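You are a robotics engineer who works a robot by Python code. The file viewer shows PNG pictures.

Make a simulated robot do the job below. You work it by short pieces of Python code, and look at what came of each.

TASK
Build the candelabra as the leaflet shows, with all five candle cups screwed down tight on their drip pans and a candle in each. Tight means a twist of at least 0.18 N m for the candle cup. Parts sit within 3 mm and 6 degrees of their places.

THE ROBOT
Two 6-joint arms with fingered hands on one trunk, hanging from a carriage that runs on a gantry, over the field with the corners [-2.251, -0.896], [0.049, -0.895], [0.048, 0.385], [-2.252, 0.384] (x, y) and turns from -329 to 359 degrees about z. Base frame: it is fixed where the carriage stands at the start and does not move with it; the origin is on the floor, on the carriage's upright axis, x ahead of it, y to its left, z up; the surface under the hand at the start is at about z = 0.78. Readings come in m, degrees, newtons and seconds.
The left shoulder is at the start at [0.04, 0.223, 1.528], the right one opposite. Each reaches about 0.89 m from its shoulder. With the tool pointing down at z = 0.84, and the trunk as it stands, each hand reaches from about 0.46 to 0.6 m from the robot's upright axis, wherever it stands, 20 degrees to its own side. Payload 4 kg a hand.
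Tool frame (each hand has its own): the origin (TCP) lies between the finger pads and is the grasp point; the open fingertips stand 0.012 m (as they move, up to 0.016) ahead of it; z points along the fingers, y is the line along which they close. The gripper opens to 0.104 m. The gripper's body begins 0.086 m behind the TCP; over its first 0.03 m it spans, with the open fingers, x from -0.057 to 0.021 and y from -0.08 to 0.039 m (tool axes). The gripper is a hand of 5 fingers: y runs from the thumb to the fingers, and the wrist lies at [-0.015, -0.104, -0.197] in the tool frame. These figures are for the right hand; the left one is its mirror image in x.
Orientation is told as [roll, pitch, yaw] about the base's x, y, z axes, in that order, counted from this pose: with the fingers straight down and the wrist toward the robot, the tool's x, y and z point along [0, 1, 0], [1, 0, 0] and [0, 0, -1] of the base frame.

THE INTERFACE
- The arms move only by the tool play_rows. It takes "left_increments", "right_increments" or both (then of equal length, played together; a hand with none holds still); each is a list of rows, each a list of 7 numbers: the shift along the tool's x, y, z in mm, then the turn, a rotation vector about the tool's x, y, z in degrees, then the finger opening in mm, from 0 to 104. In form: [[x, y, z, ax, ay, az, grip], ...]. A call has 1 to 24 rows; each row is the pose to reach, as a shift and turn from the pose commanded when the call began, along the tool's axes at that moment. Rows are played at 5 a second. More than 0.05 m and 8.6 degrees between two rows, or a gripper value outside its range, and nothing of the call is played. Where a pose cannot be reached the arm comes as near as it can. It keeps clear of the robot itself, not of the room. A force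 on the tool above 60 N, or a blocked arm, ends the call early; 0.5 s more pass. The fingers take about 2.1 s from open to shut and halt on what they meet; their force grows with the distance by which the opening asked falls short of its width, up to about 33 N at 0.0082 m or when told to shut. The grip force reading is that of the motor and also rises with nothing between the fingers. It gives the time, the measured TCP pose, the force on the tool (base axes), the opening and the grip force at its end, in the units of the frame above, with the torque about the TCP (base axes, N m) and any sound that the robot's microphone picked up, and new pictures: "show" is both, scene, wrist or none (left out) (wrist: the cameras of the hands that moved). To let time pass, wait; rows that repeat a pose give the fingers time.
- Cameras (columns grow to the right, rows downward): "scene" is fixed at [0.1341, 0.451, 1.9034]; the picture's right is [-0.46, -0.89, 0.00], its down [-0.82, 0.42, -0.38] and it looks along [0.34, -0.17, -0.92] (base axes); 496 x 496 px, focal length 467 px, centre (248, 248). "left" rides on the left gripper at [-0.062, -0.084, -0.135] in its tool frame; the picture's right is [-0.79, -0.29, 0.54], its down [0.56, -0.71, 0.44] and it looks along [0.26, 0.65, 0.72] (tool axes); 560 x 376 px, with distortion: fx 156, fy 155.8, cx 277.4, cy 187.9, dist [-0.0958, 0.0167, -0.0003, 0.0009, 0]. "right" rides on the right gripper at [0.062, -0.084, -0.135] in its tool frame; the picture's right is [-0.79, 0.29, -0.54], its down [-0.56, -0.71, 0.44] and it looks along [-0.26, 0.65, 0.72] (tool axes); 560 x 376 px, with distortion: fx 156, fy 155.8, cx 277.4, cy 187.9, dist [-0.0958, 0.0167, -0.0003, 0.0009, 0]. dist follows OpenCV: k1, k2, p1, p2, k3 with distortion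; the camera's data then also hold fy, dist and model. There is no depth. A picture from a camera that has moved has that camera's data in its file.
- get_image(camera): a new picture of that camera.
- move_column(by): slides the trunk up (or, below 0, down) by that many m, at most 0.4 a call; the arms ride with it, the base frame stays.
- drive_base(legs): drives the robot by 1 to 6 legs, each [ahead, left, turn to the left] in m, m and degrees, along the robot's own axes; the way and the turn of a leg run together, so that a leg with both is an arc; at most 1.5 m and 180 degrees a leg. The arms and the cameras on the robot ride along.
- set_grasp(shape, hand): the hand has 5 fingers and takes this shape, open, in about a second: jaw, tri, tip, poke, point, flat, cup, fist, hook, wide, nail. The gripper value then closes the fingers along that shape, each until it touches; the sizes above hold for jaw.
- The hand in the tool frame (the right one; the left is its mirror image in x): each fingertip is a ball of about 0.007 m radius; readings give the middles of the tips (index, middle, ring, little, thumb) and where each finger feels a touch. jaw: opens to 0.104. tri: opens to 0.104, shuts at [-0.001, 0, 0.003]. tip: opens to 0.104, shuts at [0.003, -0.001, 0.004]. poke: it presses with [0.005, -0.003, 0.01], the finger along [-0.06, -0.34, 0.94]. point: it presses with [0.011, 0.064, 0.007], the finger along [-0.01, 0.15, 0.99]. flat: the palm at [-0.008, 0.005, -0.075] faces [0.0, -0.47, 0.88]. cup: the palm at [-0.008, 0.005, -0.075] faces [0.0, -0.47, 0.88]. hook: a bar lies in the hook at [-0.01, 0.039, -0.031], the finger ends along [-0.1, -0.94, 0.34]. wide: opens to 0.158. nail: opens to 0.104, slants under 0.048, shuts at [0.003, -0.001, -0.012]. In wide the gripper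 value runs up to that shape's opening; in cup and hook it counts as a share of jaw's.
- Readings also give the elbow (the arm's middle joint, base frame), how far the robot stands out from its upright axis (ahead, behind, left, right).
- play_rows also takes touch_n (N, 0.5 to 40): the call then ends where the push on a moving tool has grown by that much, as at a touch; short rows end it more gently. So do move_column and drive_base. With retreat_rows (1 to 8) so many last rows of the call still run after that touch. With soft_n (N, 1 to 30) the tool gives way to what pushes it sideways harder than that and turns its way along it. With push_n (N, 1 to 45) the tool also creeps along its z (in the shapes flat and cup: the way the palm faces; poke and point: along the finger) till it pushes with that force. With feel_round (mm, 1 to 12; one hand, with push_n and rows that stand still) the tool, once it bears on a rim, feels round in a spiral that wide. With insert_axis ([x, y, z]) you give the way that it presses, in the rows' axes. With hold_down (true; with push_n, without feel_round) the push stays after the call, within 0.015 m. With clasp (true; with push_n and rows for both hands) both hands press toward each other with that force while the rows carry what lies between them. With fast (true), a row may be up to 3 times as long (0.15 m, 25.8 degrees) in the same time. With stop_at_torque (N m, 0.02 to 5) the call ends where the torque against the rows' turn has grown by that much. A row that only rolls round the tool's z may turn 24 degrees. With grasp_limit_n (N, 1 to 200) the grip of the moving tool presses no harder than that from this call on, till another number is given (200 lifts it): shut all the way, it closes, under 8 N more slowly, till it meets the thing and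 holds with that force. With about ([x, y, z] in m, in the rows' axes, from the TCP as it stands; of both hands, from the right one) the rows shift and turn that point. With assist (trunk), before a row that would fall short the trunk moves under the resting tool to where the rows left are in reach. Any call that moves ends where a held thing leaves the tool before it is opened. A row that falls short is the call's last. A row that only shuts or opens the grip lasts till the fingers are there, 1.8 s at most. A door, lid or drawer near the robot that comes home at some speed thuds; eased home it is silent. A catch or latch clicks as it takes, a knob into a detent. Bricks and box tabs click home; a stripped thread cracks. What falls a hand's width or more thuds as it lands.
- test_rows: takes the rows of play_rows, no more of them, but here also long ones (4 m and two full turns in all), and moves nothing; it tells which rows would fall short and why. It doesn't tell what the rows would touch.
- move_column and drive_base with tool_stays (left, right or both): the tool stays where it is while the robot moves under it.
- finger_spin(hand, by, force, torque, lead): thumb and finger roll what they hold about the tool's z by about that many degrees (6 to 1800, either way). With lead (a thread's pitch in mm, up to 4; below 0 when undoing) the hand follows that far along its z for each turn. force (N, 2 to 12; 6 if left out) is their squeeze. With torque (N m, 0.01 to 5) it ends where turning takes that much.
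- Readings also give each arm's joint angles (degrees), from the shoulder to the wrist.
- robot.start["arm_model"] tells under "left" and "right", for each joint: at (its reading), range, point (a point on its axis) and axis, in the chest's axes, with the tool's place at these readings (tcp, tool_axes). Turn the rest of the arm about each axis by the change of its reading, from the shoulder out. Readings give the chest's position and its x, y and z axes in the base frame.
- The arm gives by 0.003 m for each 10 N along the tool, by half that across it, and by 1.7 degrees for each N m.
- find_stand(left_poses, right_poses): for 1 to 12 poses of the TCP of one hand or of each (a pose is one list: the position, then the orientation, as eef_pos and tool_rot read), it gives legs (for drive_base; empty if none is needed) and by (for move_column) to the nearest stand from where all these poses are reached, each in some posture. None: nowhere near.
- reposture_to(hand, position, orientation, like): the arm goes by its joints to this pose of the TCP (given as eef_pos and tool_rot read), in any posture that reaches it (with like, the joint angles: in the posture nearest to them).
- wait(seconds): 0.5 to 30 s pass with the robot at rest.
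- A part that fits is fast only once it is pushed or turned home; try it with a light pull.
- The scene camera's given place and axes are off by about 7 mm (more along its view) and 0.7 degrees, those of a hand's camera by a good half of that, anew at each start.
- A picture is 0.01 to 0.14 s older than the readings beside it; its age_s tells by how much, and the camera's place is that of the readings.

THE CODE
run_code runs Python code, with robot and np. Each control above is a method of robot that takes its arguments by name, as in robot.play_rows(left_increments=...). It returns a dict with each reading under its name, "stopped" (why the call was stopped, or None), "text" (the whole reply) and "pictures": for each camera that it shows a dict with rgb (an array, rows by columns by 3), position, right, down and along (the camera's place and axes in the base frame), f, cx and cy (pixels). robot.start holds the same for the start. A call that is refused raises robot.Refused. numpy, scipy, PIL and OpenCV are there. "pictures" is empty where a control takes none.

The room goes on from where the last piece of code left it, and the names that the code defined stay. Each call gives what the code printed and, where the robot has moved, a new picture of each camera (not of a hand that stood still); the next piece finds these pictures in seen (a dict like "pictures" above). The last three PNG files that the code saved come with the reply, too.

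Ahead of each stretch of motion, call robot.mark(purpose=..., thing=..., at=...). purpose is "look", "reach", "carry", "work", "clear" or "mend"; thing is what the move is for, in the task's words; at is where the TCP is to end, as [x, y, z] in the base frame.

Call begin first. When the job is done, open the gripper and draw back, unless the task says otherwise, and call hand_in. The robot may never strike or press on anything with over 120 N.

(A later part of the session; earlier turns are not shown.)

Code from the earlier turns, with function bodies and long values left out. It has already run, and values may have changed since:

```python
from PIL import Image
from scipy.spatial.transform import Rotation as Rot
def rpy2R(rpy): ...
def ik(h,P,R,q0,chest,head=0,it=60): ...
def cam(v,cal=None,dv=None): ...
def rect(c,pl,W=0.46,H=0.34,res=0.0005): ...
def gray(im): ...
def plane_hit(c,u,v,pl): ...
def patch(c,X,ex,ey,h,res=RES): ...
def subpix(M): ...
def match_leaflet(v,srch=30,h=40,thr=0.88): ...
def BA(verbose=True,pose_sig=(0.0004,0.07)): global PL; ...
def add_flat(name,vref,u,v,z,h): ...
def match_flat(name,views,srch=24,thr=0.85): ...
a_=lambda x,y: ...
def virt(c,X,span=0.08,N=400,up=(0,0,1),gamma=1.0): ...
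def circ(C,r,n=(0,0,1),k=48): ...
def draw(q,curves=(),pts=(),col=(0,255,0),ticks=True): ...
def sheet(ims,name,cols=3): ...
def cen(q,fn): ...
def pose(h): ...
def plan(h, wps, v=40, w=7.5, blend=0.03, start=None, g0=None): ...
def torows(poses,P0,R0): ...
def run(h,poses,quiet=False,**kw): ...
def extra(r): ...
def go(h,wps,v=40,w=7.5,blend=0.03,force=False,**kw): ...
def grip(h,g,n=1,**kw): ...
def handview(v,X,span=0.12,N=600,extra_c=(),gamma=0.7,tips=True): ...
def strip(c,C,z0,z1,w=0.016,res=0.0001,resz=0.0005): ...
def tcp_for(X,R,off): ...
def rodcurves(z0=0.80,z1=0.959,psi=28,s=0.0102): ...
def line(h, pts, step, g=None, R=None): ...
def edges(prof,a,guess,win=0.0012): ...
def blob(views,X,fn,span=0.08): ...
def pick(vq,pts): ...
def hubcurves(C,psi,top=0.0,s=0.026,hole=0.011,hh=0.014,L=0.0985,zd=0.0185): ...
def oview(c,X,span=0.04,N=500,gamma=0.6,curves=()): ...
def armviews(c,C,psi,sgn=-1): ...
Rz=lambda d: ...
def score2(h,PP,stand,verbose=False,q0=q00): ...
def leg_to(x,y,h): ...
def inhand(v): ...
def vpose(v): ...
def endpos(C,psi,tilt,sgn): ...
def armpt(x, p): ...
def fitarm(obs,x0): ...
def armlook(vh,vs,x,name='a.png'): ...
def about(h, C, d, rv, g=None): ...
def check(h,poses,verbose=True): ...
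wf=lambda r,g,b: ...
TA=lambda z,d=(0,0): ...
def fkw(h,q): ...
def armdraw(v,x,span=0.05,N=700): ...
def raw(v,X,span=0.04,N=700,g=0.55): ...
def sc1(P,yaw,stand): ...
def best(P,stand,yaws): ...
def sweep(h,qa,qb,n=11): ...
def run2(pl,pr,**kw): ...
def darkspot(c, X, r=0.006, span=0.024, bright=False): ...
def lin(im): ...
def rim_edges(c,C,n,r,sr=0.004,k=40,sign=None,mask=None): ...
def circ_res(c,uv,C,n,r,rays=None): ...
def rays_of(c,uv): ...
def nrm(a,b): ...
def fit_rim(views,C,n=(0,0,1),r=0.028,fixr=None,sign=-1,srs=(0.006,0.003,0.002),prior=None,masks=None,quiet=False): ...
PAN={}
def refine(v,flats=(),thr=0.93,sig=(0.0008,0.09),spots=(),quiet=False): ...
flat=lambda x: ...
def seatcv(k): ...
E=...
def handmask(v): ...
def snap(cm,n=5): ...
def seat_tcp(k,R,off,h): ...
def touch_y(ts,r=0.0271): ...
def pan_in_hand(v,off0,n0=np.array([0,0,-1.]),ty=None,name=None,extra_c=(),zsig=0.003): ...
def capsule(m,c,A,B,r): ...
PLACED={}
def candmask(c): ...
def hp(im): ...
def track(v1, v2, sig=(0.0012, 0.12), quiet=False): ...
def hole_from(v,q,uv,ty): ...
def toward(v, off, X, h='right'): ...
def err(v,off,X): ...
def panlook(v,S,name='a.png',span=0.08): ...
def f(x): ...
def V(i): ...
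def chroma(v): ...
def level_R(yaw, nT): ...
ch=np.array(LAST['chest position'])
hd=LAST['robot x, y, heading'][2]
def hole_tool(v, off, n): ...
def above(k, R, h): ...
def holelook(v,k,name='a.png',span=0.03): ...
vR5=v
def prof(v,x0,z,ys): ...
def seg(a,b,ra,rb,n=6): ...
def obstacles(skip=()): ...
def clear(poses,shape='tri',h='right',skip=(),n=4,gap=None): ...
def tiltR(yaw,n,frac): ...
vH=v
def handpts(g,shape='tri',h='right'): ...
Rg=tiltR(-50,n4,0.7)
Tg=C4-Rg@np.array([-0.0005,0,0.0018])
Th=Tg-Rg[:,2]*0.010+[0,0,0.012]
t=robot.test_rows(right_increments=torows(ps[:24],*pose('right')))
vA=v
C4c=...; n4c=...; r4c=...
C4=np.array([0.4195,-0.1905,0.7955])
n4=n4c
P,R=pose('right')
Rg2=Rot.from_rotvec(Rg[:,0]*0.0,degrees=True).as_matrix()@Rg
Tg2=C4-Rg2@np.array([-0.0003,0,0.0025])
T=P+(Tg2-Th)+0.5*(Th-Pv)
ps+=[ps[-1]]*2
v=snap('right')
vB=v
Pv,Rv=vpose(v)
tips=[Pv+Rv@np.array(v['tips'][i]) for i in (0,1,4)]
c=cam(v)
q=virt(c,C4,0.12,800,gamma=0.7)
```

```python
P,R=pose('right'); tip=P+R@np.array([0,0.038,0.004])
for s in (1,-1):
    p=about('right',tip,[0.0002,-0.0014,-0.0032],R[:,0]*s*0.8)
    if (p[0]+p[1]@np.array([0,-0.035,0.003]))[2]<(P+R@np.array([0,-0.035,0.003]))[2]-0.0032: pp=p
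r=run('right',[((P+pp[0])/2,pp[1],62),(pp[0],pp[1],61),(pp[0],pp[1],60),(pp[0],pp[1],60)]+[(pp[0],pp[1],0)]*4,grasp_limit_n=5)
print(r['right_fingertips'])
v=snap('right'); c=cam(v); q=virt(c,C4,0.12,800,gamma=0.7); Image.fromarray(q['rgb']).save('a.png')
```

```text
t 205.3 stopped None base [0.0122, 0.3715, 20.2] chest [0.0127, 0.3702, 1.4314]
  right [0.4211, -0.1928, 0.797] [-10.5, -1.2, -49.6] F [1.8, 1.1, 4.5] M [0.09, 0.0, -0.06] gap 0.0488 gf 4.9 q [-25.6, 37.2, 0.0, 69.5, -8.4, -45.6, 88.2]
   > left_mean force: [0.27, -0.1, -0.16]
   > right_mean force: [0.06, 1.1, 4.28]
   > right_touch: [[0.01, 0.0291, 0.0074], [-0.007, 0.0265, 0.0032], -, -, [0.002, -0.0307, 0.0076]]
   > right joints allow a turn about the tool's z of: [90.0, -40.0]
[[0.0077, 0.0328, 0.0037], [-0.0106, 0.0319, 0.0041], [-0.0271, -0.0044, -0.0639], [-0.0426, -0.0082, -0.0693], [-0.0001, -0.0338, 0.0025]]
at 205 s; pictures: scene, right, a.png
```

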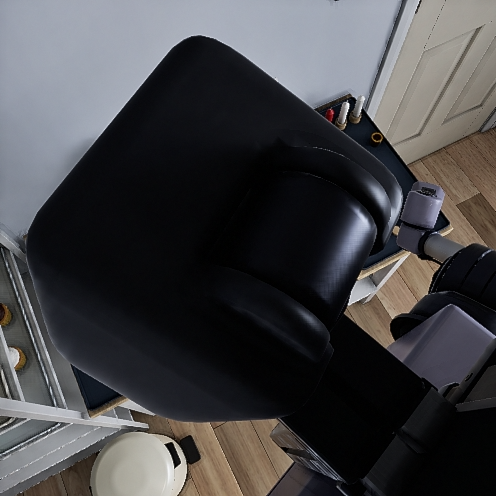

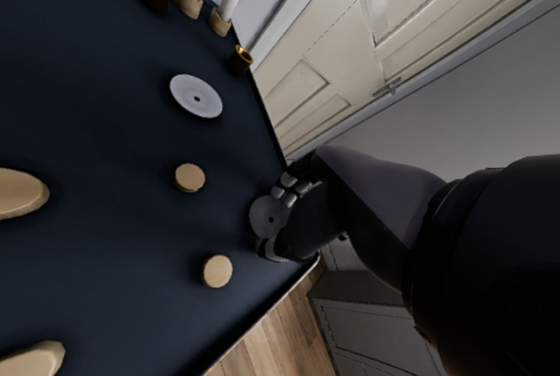

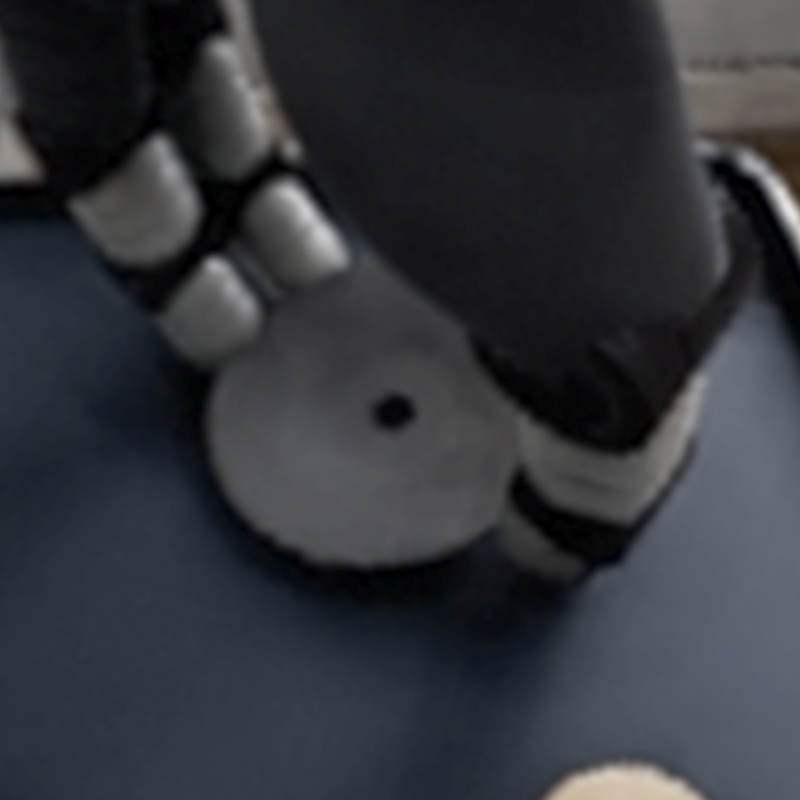

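```python
robot.mark(purpose='carry',thing='fourth drip pan',at=[0.488,0.256,0.975])
P,R=pose('right')
r=run('right',[(P+[0,0,z],R,0) for z in (0.0008,0.0016,0.003,0.006,0.010,0.015,0.019)])
print(r['right_fingertips'],r.get('right_touch'))
v=snap('right'); vH=v
offH,nH=pan_in_hand(v,np.array([0.0,-0.0005,0.003]),n0=np.array([0.08,0,-0.997]),name='a.png'); print(nH)
```

```text
t 207.1 stopped None base [0.0122, 0.3715, 20.2] chest [0.0125, 0.3702, 1.4313]
  right [0.4211, -0.1917, 0.813] [-10.6, -1.3, -49.6] F [0.9, -0.1, 0.1] M [0.01, 0.02, 0.01] gap 0.0475 gf 5.0 q [-28.3, 39.4, 0.0, 74.2, -6.4, -48.4, 89.0]
   > right_touch: [[0.0081, 0.026, 0.0044], [-0.0071, 0.0251, 0.0041], -, -, [0.0, -0.0272, 0.0028]]
   > right joints allow a turn about the tool's z of: [100.0, -40.0]
[[0.0078, 0.031, 0.0043], [-0.01, 0.0302, 0.0031], [-0.0271, -0.0044, -0.0639], [-0.0426, -0.0082, -0.0693], [-0.0011, -0.0315, 0.0032]] [[0.0081, 0.026, 0.0044], [-0.0071, 0.0251, 0.0041], None, None, [0.0, -0.0272, 0.0028]]
pan [ 0.422  -0.1909  0.809 ] in tool [ 1.9 -0.1  3.7] touch y -0.3 normal [0.132 0.196 0.972] hole contrast 17 26
[ 0.04441733 -0.04164907 -0.99814451]
at 207 s; pictures: scene, right, a.png
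```

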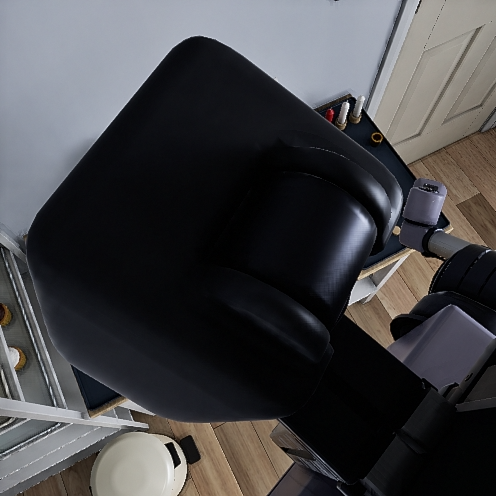

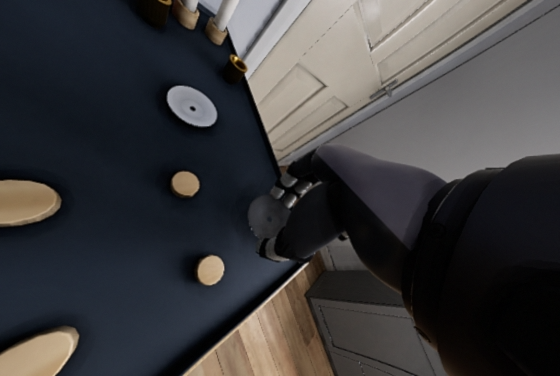

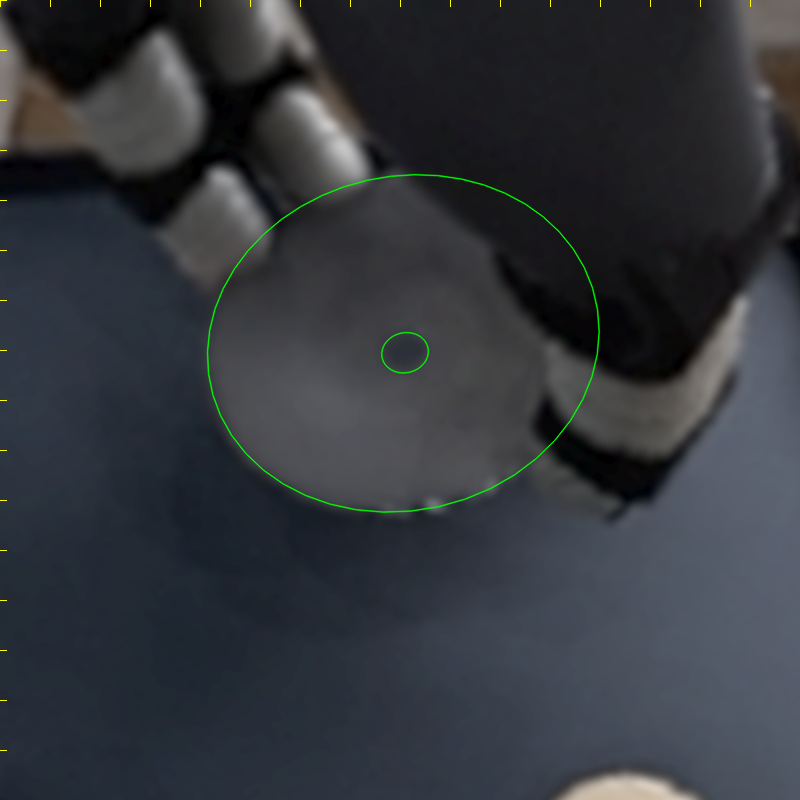

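```python
HELD=[np.r_[p,0.004] for p in circ(np.array([0,0,0.005]),0.025,k=16)]+[np.r_[0,0,0.004,0.008]]
for yaw in (0,15,30,45,60):
    R=level_R(yaw,nH); T=seat_tcp('N',R,offH,0.05)
    ps=plan('right',[([0.425,-0.17,0.86],tiltR(-44,n4,0.4),0),([0.43,0.05,0.97],level_R(yaw*0.7-15,nH),0),([0.405,0.17,0.99],level_R(yaw*0.95-2,nH),0),(T,R,0),(T-[0,0,0.045],R,0)],34,6.5,0.03)
    print(yaw,end=' '); check('right',ps); clear(ps,gap=49,skip=('armN','trayrim')); print('     ',np.round(ik('right',T,R,np.array([-10,20,0,125,20,-70,0.]),ch,hd)[0]))
print([j['range'] for j in robot.start['arm_model']['right']['joints']] if 'joints' in robot.start['arm_model']['right'] else robot.start['arm_model']['right'].keys())
```

```text
0 check n=17 margin 8 maxdq 15 min|q6| 48 q2 -6..59 rack 0.57 err 0.0000 [-28.  -6.   0. 128. -13. -66.  18.]
clear: ['stem 32 @16 [11, 44, -35]', 'armF 64 @16 [9, 32, 4]', 'panR 79 @16 [-10, 32, 4]', 'armR 97 @16 [9, 32, 4]']
      [-26.  -7.   0. 135. -14. -75.  15.]
15 check n=17 margin 5 maxdq 24 min|q6| 44 q2 2..70 rack 0.59 err 0.0036 [-29.   2.   0. 130.   0. -66.   8.]
clear: ['stem 31 @16 [11, 44, -35]', 'armF 64 @16 [9, 32, 4]', 'panR 81 @16 [-10, 32, 4]', 'panL 96 @16 [9, 32, 4]']
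      [-27.   3.   0. 137.   0. -75.   8.]
30 check n=18 margin 0 maxdq 24 min|q6| 32 q2 42..127 rack 0.57 err 0.1878 [-66. 127.   0. 126. -35. -54. 144.]
clear: ['stem 30 @17 [-8, 44, -35]', 'armF 63 @17 [-10, 32, 4]', 'panR 86 @17 [-10, 32, 4]', 'panL 91 @17 [9, 32, 4]']
      [-28.  14.   0. 138.  14. -74.   2.]
45 check n=19 margin 0 maxdq 34 min|q6| 21 q2 19..84 rack 0.61 err 0.0494 [-28.  19.   0. 130.  27. -67. -13.]
clear: ['stem 30 @18 [-8, 44, -35]', 'armF 62 @18 [-10, 32, 4]', 'panR 88 @18 [-23, 10, 5]', 'panL 89 @18 [9, 32, 4]']
      [-28.  24.   0. 137.  28. -71.  -6.]
60 check n=22 margin 0 maxdq 56 min|q6| 12 q2 42..131 rack 0.59 err 0.1398 [-66. 131.   0. 113. -63. -31. 151.]
clear: ['stem 29 @21 [-46, 28, -45]', 'armF 64 @21 [-10, 32, 4]', 'panR 88 @21 [-25, 0, 5]', 'panL 89 @21 [9, 32, 4]']
      [-27.  33.   0. 136.  42. -70. -16.]
dict_keys(['at', 'range', 'point', 'axis', 'slides', 'tcp', 'tool_axes'])
at 207 s; pictures: none, as the robot has not moved
```

```python
for yaw in (10,20):
    R=level_R(yaw,nH); T=seat_tcp('N',R,offH,0.045)
    ps=plan('right',[([0.428,-0.17,0.855],tiltR(-45,n4,0.4),0),([0.44,0.02,0.935],level_R(-15,nH),0),([0.415,0.15,0.982],level_R(yaw-6,nH),0),(T,R,0)],34,6.5,0.03); ps+=[ps[-1]]
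    print(yaw,end=' '); check('right',ps); clear(ps,gap=49,skip=('trayrim',))
    t=robot.test_rows(right_increments=torows(ps+[(T-[0,0,0.045],R,0)],*pose('right'))); print(t['text'][:100])
```

```text
10 check n=17 margin 8 maxdq 12 min|q6| 48 q2 -1..53 rack 0.58 err 0.0000 [-27.  -1.   0. 136.  -4. -74.  10.]
clear: ['armN 26 @15 [0, 0, 4]', 'stem 45 @15 [9, 32, 4]', 'panR 79 @11 [9, 32, 4]', 'armF 91 @15 [9, 32, 4]']
every row is in reach
right fingertips at the last pose, as now bent (base frame): [[0.428, 0.231, 0
20 check n=17 margin 7 maxdq 13 min|q6| 48 q2 6..53 rack 0.59 err 0.0000 [-28.   6.   0. 137.   5. -74.   6.]
clear: ['armN 26 @15 [0, 0, 4]', 'stem 46 @15 [9, 32, 4]', 'panR 78 @11 [9, 32, 4]', 'armF 92 @15 [9, 32, 4]']
every row is in reach
right fingertips at the last pose, as now bent (base frame): [[0.425, 0.236, 0
at 207 s; pictures: scene
```

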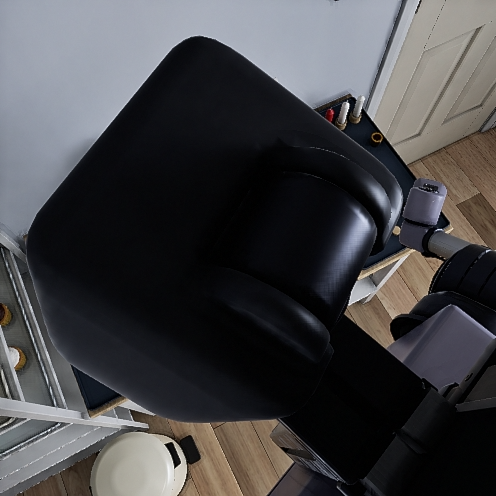

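```python
yaw=12; R=level_R(yaw,nH); T=seat_tcp('N',R,offH,0.042)
ps=plan('right',[([0.428,-0.17,0.855],tiltR(-45,n4,0.4),0),([0.44,0.02,0.935],level_R(-15,nH),0),([0.415,0.15,0.98],level_R(yaw-6,nH),0),(T,R,0)],34,6.5,0.03); ps+=[ps[-1]]*2
r=run('right',ps)
v=snap('right'); vN=v; refine(v)
c=cam(v); print(vpose(v)[0],T)
o2,n2=pan_in_hand(v,offH,nH,name='a.png',extra_c=seatcv('N'))
ims=[]
for k in 'NFC':
    q=virt(c,E[k]+[0,0,0.005],0.07,450,gamma=0.8); ims.append(draw(q,seatcv(k)))
sheet(ims,'b.png',3)
```

```text
t 210.8 stopped None base [0.0122, 0.3715, 20.2] chest [0.0125, 0.3702, 1.4313]
  right [0.3978, 0.2145, 0.982] [2.3, 2.4, 12.0] F [-0.3, 0.2, -0.2] M [0.01, -0.03, 0.03] gap 0.0475 gf 5.3 q [-27.2, 0.3, 0.0, 135.5, -2.5, -73.8, 8.7]
   > left_mean force: [0.05, -0.07, -0.05]
   > right_mean force: [-0.48, 0.22, -0.45]
   > right_touch: [[0.0078, 0.0259, 0.0042], [-0.0071, 0.0245, 0.0042], -, -, [0.0, -0.0264, 0.003]]
   > right joints allow a turn about the tool's z of: [10.0, -120.0]
refined 22 [ 0.7 -0.2 -0. ] [-0.02 -0.01 -0.01] rms 0.09
[0.39851307 0.21432334 0.98196442] [0.39757448 0.21723307 0.98223018]
pan [0.3972 0.2176 0.9791] in tool [ 3.4 -0.4  3. ] touch y -0.1 normal [-0.067  0.187  0.98 ] hole contrast 70 24
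at 211 s; pictures: scene, right, a.png, b.png
```

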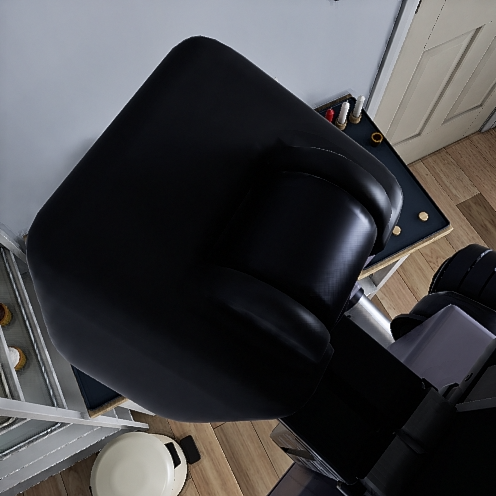

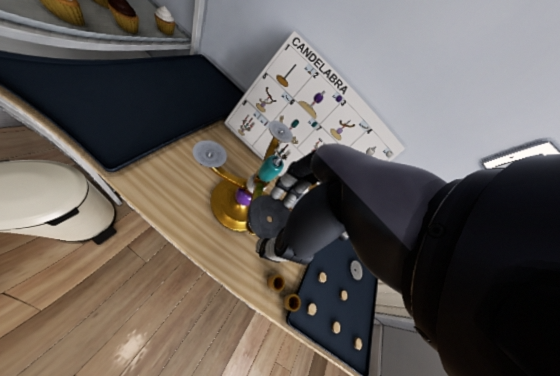

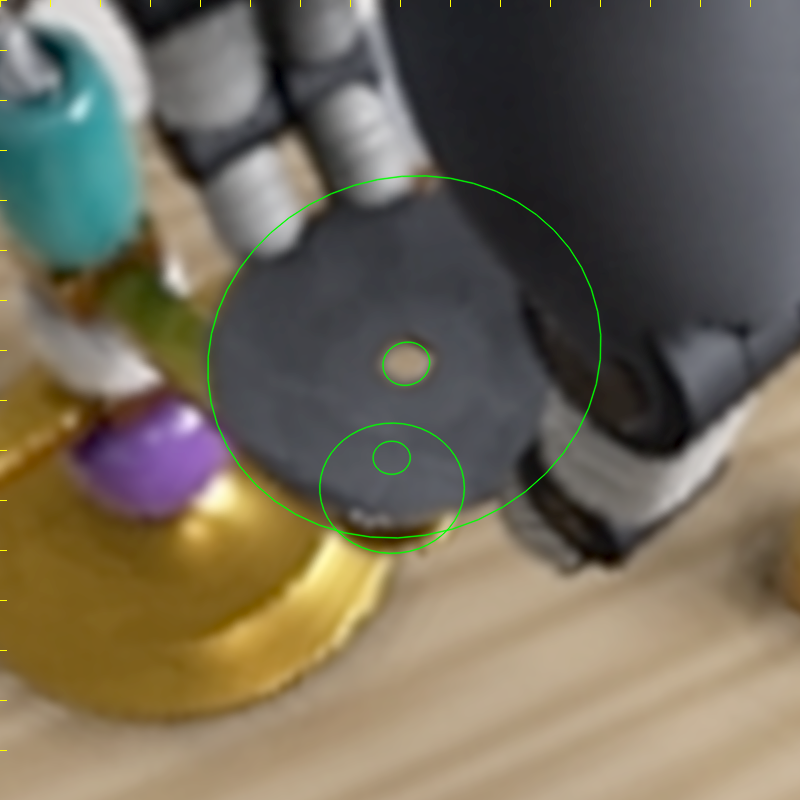

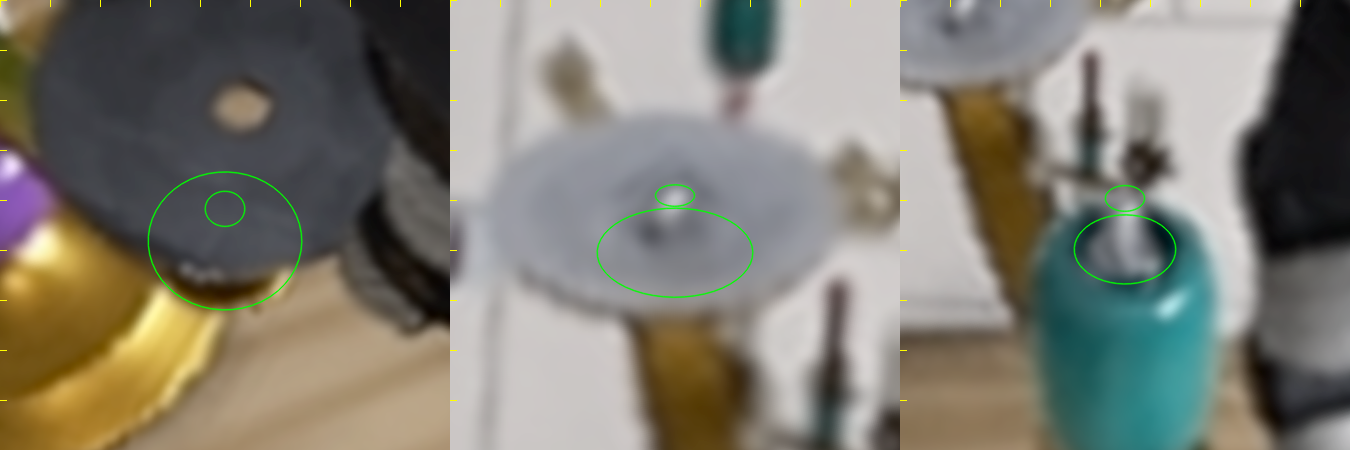

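```python
offH=np.array([0.0016,-0.0002,0.0033])
print(hole_tool(vH,offH,nH)[0]*1e3)
oH,oC=hole_tool(vN,offH,nH); print(oH*1e3); uT=(oH-oC)/np.linalg.norm(oH-oC)
def to_above(v,k,Tprev,h=0.0042,relax=0.55):
    Pv,Rv=vpose(v); X=above(k,Rv,h); P,R=pose('right')
    Tq=toward(v,oH,X)+relax*(Pv-Tprev)
    ps=plan('right',[(Tq+[0,0,0.010],R,0),(Tq,R,0)],12,5,0.006); ps+=[ps[-1]]*2
    r=run('right',ps,touch_n=4)
    w=snap('right'); track(v,w); err(w,oH,X); return w,holelook(w,k)
vN2,q=to_above(vN,'N',T)
```

```text
[1.65888977 0.24953329 9.72701558]
[1.46838042 0.43706421 9.77887328]
t 212.3 stopped None base [0.0122, 0.3715, 20.2] chest [0.0124, 0.3703, 1.4313]
  right [0.3938, 0.2205, 0.9615] [2.4, 2.4, 12.0] F [0.1, 0.3, -0.1] M [0.01, -0.03, -0.03] gap 0.0475 gf 4.9 q [-27.9, -1.9, 0.0, 132.0, -3.6, -69.5, 7.4]
   > left_mean force: [-0.2, 0.43, -0.26]
   > right_mean force: [0.05, 0.51, -0.6]
   > right_touch: [[0.0082, 0.0254, 0.0042], [-0.0072, 0.0256, 0.0049], -, -, [0.0012, -0.026, 0.0034]]
   > right joints allow a turn about the tool's z of: [10.0, -120.0]
track 6990 9876 [ 2.  -0.3 -1.8] [-0.01 -0.09 -0.07] +- [0.13 0.17 0.28] cost/n 0.332
error mm [ 0.97  1.87 -1.35]
at 212 s; pictures: scene, right, a.png
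```

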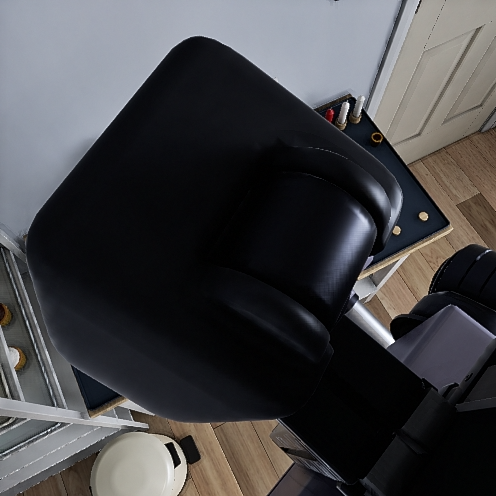

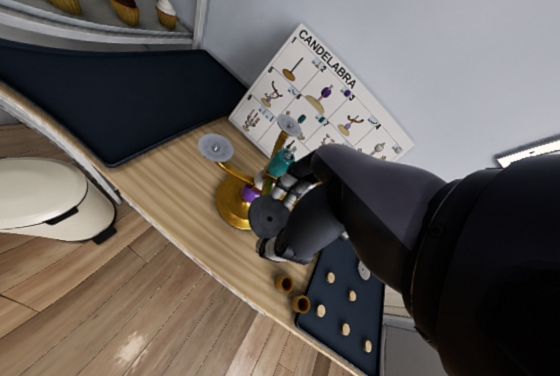

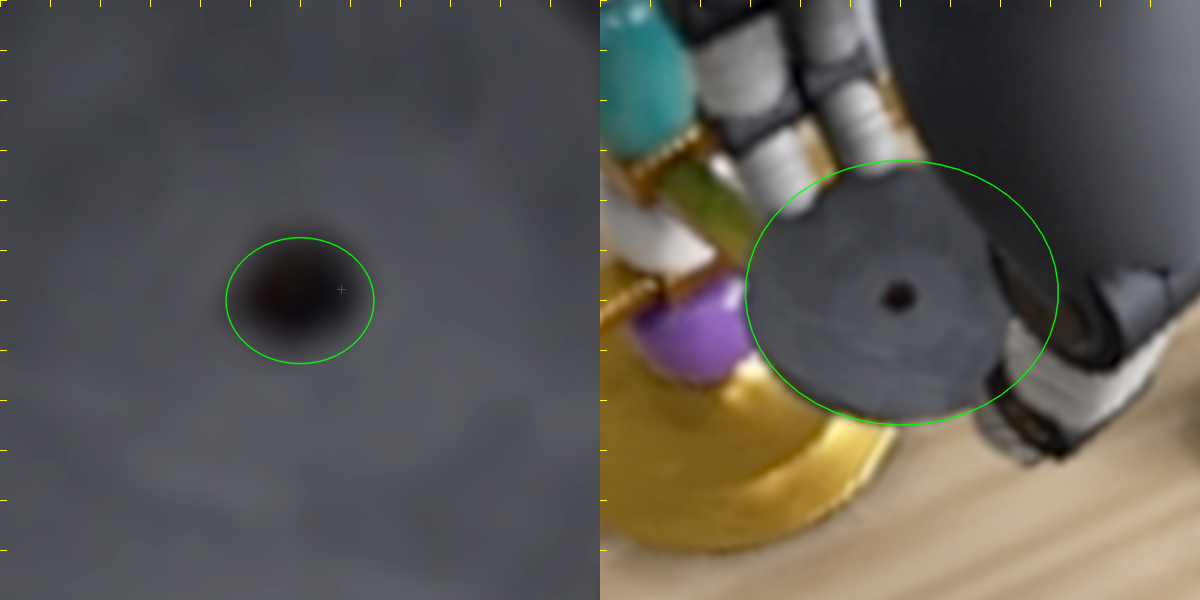

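```python
def nudge(v,k,h=0.0019,ref=None):
    Pv,Rv=vpose(v); X=above(k,Rv,h); T=toward(v,oH,X); P,R=pose('right'); print(np.round((T-P)*1e3,1))
    r=run('right',[(P+(T-P)*s,R,0) for s in (0.6,1,1,1)],touch_n=4)
    w=snap('right'); track(ref or v,w); err(w,oH,X); return w,holelook(w,k)
vN3,q=nudge(vN2,'N',ref=vN)
```

```text
[ 0.4 -2.4 -1. ]
t 213.3 stopped None base [0.0122, 0.3715, 20.2] chest [0.0124, 0.3703, 1.4313]
  right [0.394, 0.2167, 0.959] [2.4, 2.4, 12.0] F [-0.1, 0.7, -1.0] M [-0.03, -0.05, -0.01] gap 0.048 gf 4.6 q [-28.2, -1.0, 0.0, 131.8, -3.2, -68.9, 8.0]
   > left_mean force: [-0.22, 0.26, 0.21]
   > right_mean force: [0.22, -0.4, -0.46]
   > right_touch: [[0.0072, 0.0263, 0.0046], [-0.0072, 0.0247, 0.0047], -, -, [0.0001, -0.0275, 0.0033]]
   > right joints allow a turn about the tool's z of: [10.0, -120.0]
track 6934 9876 [ 1.5  0.8 -1.4] [-0.   -0.09 -0.04] +- [0.13 0.17 0.28] cost/n 0.346
error mm [-0.7  -0.29 -1.14]
at 213 s; pictures: scene, a.png
```

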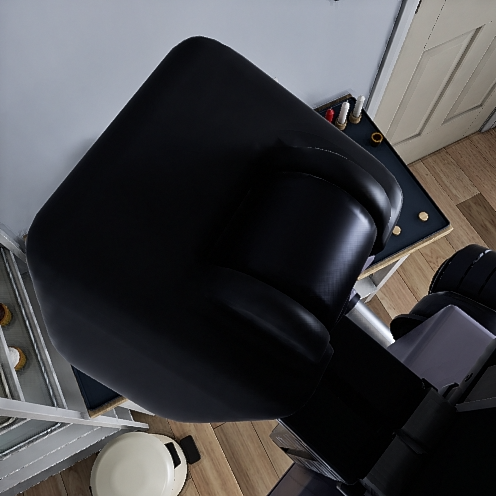

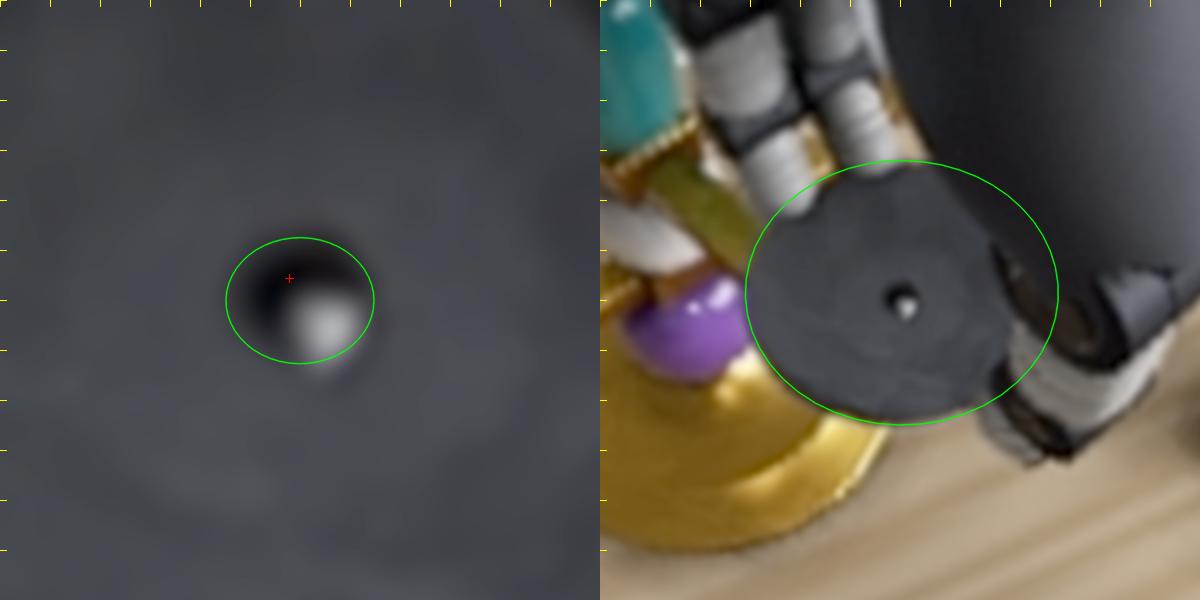

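```python
def thread(v,k,ref,depth=0.0035):
    S=E[k]+[0,0,0.0105]; T=toward(v,oH,S); P,R=pose('right'); print(np.round((T-P)*1e3,1))
    T1=np.r_[T[:2],max(P[2],T[2])]
    ps=[(T1,R,0),(T1,R,0),(T,R,0)]+[(T-[0,0,z],R,0) for z in (0.001,0.002,0.003,depth,depth,depth)]
    r=run('right',ps,touch_n=3)
    w=snap('right'); track(ref,w); err(w,oH,S); return w,holelook(w,k)
vN4,q=thread(vN3,'N',vN)
```

```text
[ 1.8 -0.1 -0.8]
t 215.3 stopped None base [0.0122, 0.3715, 20.2] chest [0.0125, 0.3703, 1.4313]
  right [0.3972, 0.2178, 0.9561] [2.4, 2.4, 12.0] F [-0.9, 0.2, -0.3] M [0.01, -0.03, -0.01] gap 0.0477 gf 4.6 q [-27.8, -0.9, 0.0, 130.9, -3.1, -68.5, 8.1]
   > left_mean force: [-0.48, -0.38, 0.23]
   > right_mean force: [0.02, 0.15, -0.51]
   > right_touch: [[0.0083, 0.0257, 0.0039], [-0.0073, 0.0249, 0.0034], -, -, [-0.0003, -0.0269, 0.003]]
   > right joints allow a turn about the tool's z of: [10.0, -120.0]
track 6944 9937 [ 1.3  0.2 -1.6] [-0.01 -0.06 -0.03] +- [0.12 0.14 0.25] cost/n 0.253
error mm [ 1.27  0.66 -2.36]
at 215 s; pictures: scene, right, a.png
```

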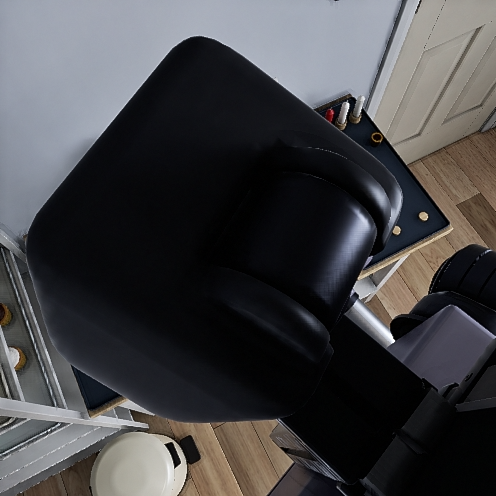

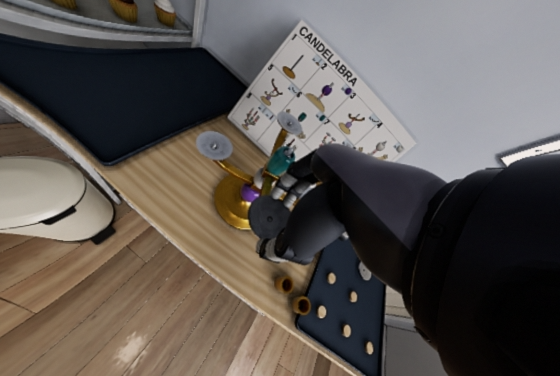

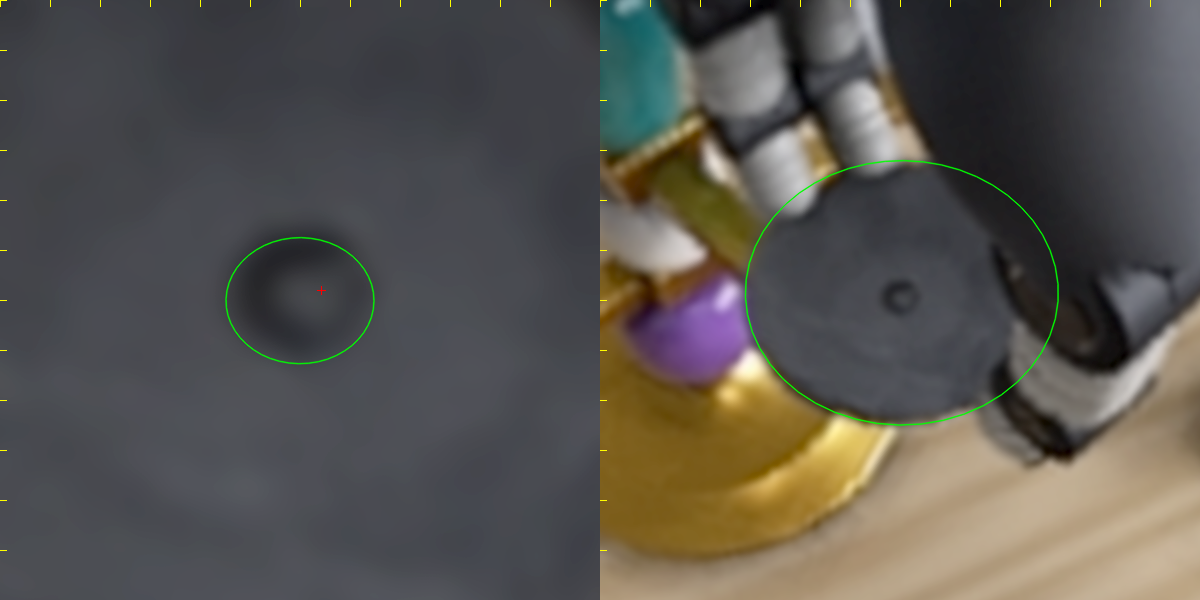

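```python
P,R=pose('right')
r=run('right',[(P+np.array([-0.0005,-0.0004,0])-[0,0,z],R,0) for z in (0.001,0.002,0.0032,0.0045,0.0055,0.0055)],touch_n=3)
v=snap('right'); track(vN,v); err(v,oH,E['N']+[0,0,0.0105]); q=holelook(v,'N')
```

```text
t 216.7 stopped None base [0.0122, 0.3715, 20.2] chest [0.0125, 0.3703, 1.4313]
  right [0.3994, 0.2191, 0.9509] [2.4, 2.4, 12.0] F [-0.1, -1.0, -0.8] M [-0.04, -0.04, 0.0] gap 0.0477 gf 5.1 q [-27.8, -0.6, 0.0, 130.0, -3.0, -67.6, 8.4]
   > right_touch: [[0.0079, 0.0257, 0.0038], [-0.0075, 0.0247, 0.0042], -, -, [-0.0001, -0.0267, 0.0024]]
   > right joints allow a turn about the tool's z of: [10.0, -120.0]
track 6931 9940 [-0.1 -1.5 -1.3] [-0.02 -0.02 -0.03] +- [0.11 0.14 0.25] cost/n 0.244
error mm [ 2.04  0.26 -7.2 ]
at 217 s; pictures: scene, right, a.png
```

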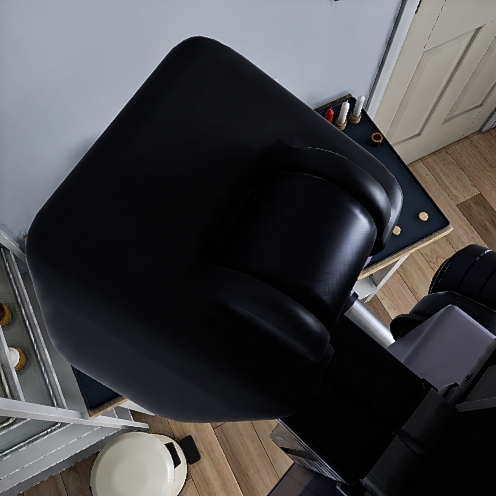

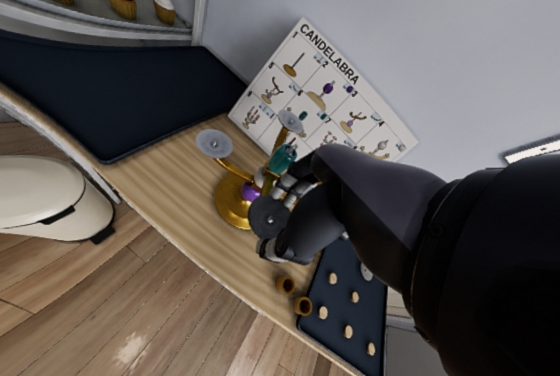

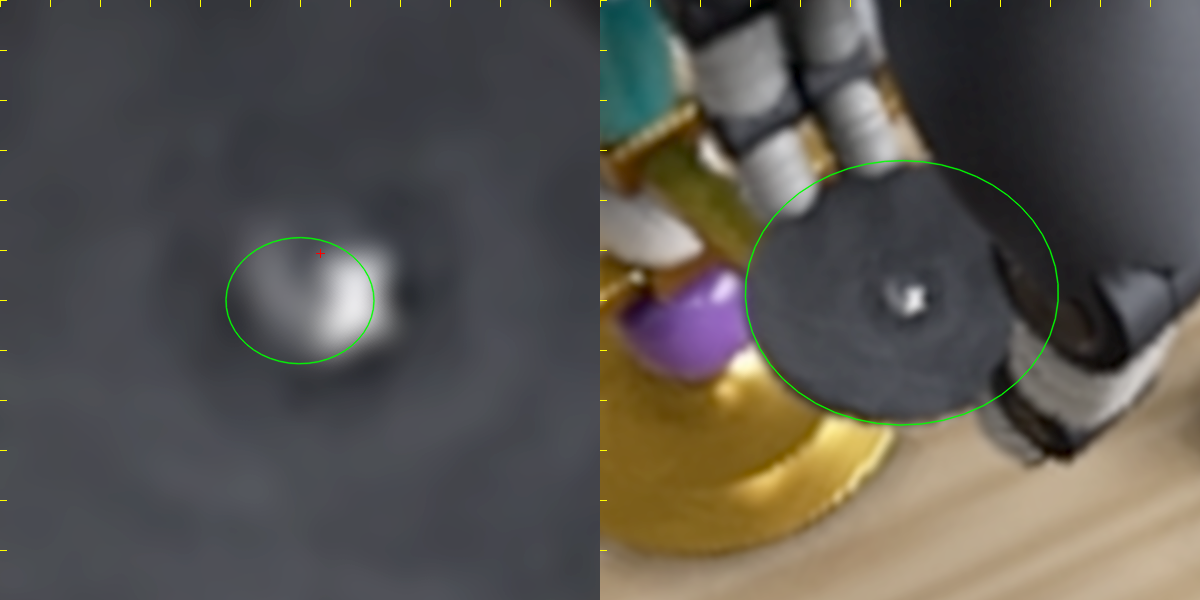

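```python
robot.mark(purpose='clear',thing='fourth drip pan',at=[0.399,0.217,0.985])
P,R=pose('right'); P=P+[-0.0007,0,-0.0018]
ps=[(P,R,0),(P,R,52),(P,R,57),(P,R,62),(P+[0,0,0.003],R,64),(P+[0,0,0.010],R,64),(P+[0,0,0.020],R,64),(P+[0,0,0.030],R,64),(P+[0,0,0.035],R,64)]
r=run('right',ps[:1]); r=run('right',[(p[0]+(pose('right')[0]-P)*0,p[1],p[2]) for p in ps[1:]],grasp_limit_n=30)
PLACED['N']=0.008; HELD=[]
v=snap('right'); vN5=v; refine(v)
c=cam(v); ims=[]
for k in 'NLFC':
    q=virt(c,E[k]+[0,0,0.008],0.075,450,gamma=0.7); ims.append(draw(q,[circ(E[k]+[0,0,0.0075],0.028),circ(E[k]+[0,0,0.0105],0.003)]))
sheet(ims,'a.png',2)
C3,n3,r3=fit_rim([vA,vB,vH,vR5],PAN[3][0],PAN[3][1],srs=(0.003,0.002))
for yaw in (-10,-20,-30,-40):
    Rg=rpy2R([0,-0.7,yaw]); Tg=np.array([0.5713,-0.1476,0.7965]); Th=Tg+[0,0,0.022]
    ps=plan('right',[([0.42,0.14,0.985],[0,0,5],64),([0.50,-0.02,0.93],[0,0,yaw*0.6],62),([0.565,-0.135,0.85],Rg,62),(Th,Rg,62),(Tg,Rg,62)],40,7,0.03)
    print(yaw,end=' '); check('right',ps); clear(ps)
```

```text
t 217.3 stopped None base [0.0122, 0.3715, 20.2] chest [0.0125, 0.3703, 1.4313]
  right [0.3966, 0.2174, 0.9485] [2.4, 2.4, 12.0] F [-0.4, 0.3, -0.3] M [-0.02, 0.02, -0.02] gap 0.0477 gf 5.1 q [-28.1, -0.6, 0.0, 129.8, -3.1, -67.0, 8.4]
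   > right_touch: [[0.0081, 0.0258, 0.004], [-0.0079, 0.0248, 0.0038], -, -, [-0.0005, -0.0273, 0.0035]]
   > right joints allow a turn about the tool's z of: [10.0, -120.0]
t 220.0 stopped None base [0.0122, 0.3715, 20.2] chest [0.0124, 0.3704, 1.4313]
  right [0.3989, 0.2191, 0.9851] [2.4, 2.4, 12.0] F [-0.3, 0.2, 0.2] M [-0.01, -0.01, 0.01] gap 0.0627 gf 0.1 q [-26.6, -1.3, 0.0, 135.6, -3.2, -74.4, 7.6]
   > right joints allow a turn about the tool's z of: [10.0, -120.0]
refined 21 [-0.  -0.6 -1.3] [-0.05  0.06 -0.01] rms 0.08
C [ 0.5703 -0.1467  0.7935] tilt 0.2 to az 154 r 0.0274 [40, 40, 40, 40] med 0.51
-10 check n=14 margin 8 maxdq 15 min|q6| 21 q2 4..56 rack 0.59 err 0.0000 [ -2.  40.   0.  51.  45. -21.   5.]
clear: ['panN 32 @0 [9, 39, 4]', 'stem 40 @0 [9, 39, 4]', 'armN 45 @0 [0, -39, 3]', 'panR 76 @3 [9, 39, 4]']
-20 check n=14 margin 8 maxdq 13 min|q6| 22 q2 4..53 rack 0.59 err 0.0000 [ -3.  37.   0.  51.  24. -22.  31.]
clear: ['panN 32 @0 [9, 39, 4]', 'stem 40 @0 [9, 39, 4]', 'armN 45 @0 [0, -39, 3]', 'panR 76 @3 [9, 39, 4]']
-30 check n=14 margin 8 maxdq 14 min|q6| 26 q2 4..50 rack 0.59 err 0.0000 [ -2.  36.   0.  50.   9. -26.  51.]
clear: ['panN 32 @0 [9, 39, 4]', 'stem 40 @0 [9, 39, 4]', 'armN 45 @0 [0, -39, 3]', 'panR 76 @3 [9, 39, 4]']
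-40 check n=14 margin 8 maxdq 14 min|q6| 31 q2 4..47 rack 0.59 err 0.0000 [ -1.  34.   0.  49.   0. -31.  66.]
clear: ['panN 32 @0 [9, 39, 4]', 'stem 40 @0 [9, 39, 4]', 'armN 45 @0 [0, -39, 3]', 'panR 76 @3 [9, 39, 4]']
at 220 s; pictures: scene, right, a.png
```

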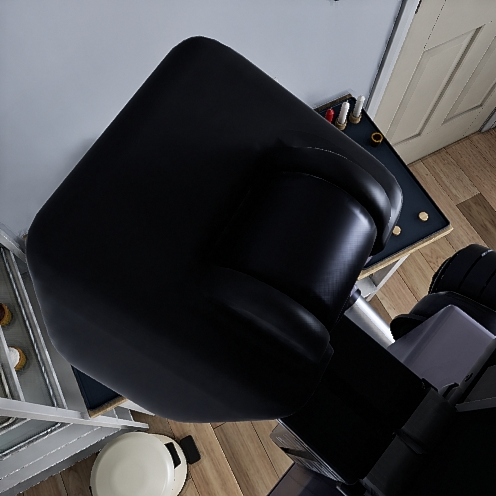

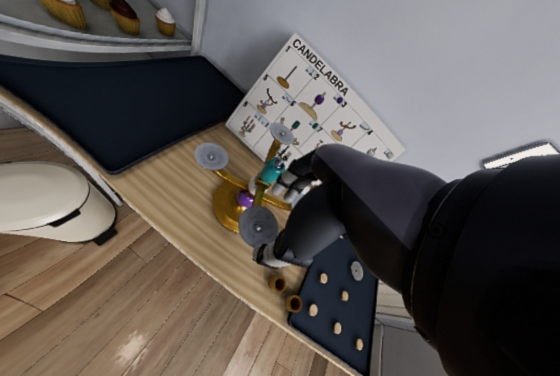

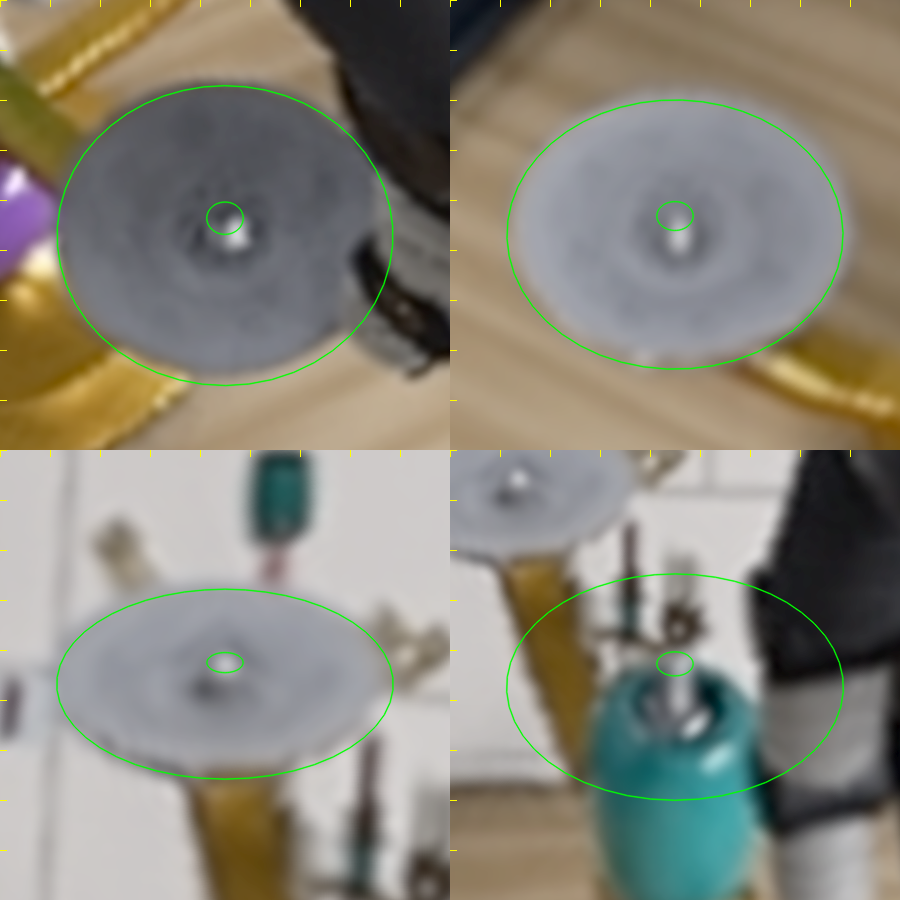

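```python
yaw=-25; Rg=rpy2R([0,-0.8,yaw]); C3=np.array([0.5709,-0.1473,0.7926]); Tg=np.array([0.5709,-0.1473,0.7965]); Th=Tg+[0,0,0.022]
robot.mark(purpose='reach',thing='fifth drip pan',at=Tg.round(4).tolist())
ps=plan('right',[([0.42,0.14,0.985],[0,0,5],64),([0.50,-0.02,0.93],[0,0,yaw*0.6],62),([0.565,-0.135,0.85],Rg,62),(Th,Rg,62)],40,7,0.03); ps+=[ps[-1]]*2
check('right',ps); r=run('right',ps)
v=snap('right'); vA3=v; refine(v,flats=('st1','st2'),spots=('pan3',))
c=cam(v); q=virt(c,C3,0.12,800,gamma=0.7); Image.fromarray(draw(q,[circ(C3,0.028),circ(C3-[0,0,0.006],0.0037)])).save('a.png'); print(vpose(v)[0],Th)
Image.fromarray((255*(v['rgb']/255.)**0.7).astype(np.uint8)).resize((1400,940),Image.LANCZOS).save('b.png')
```

```text
check n=15 margin 8 maxdq 14 min|q6| 27 q2 4..52 rack 0.59 err 0.0000 [ -7.  39.   0.  58.  15. -27.  46.]
t 223.1 stopped None base [0.0121, 0.3715, 20.2] chest [0.0124, 0.3702, 1.4313]
  right [0.5694, -0.1474, 0.8187] [0.0, -0.8, -25.3] F [-0.1, 0.8, 0.1] M [0.03, 0.01, -0.03] gap 0.0618 gf 0.1 q [-6.7, 38.5, 0.0, 58.6, 14.4, -27.6, 46.7]
   > left_mean force: [-0.16, -0.11, -0.13]
   > right_mean force: [0.26, -0.56, -0.6]
   > right joints allow a turn about the tool's z of: [80.0, -10.0]
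refined 1 [-0.1  0.1 -0.1] [0. 0. 0.] rms 0.03
[ 0.56926222 -0.14728942  0.81859483] [ 0.5709 -0.1473  0.8185]
at 223 s; pictures: scene, right, a.png, b.png
```

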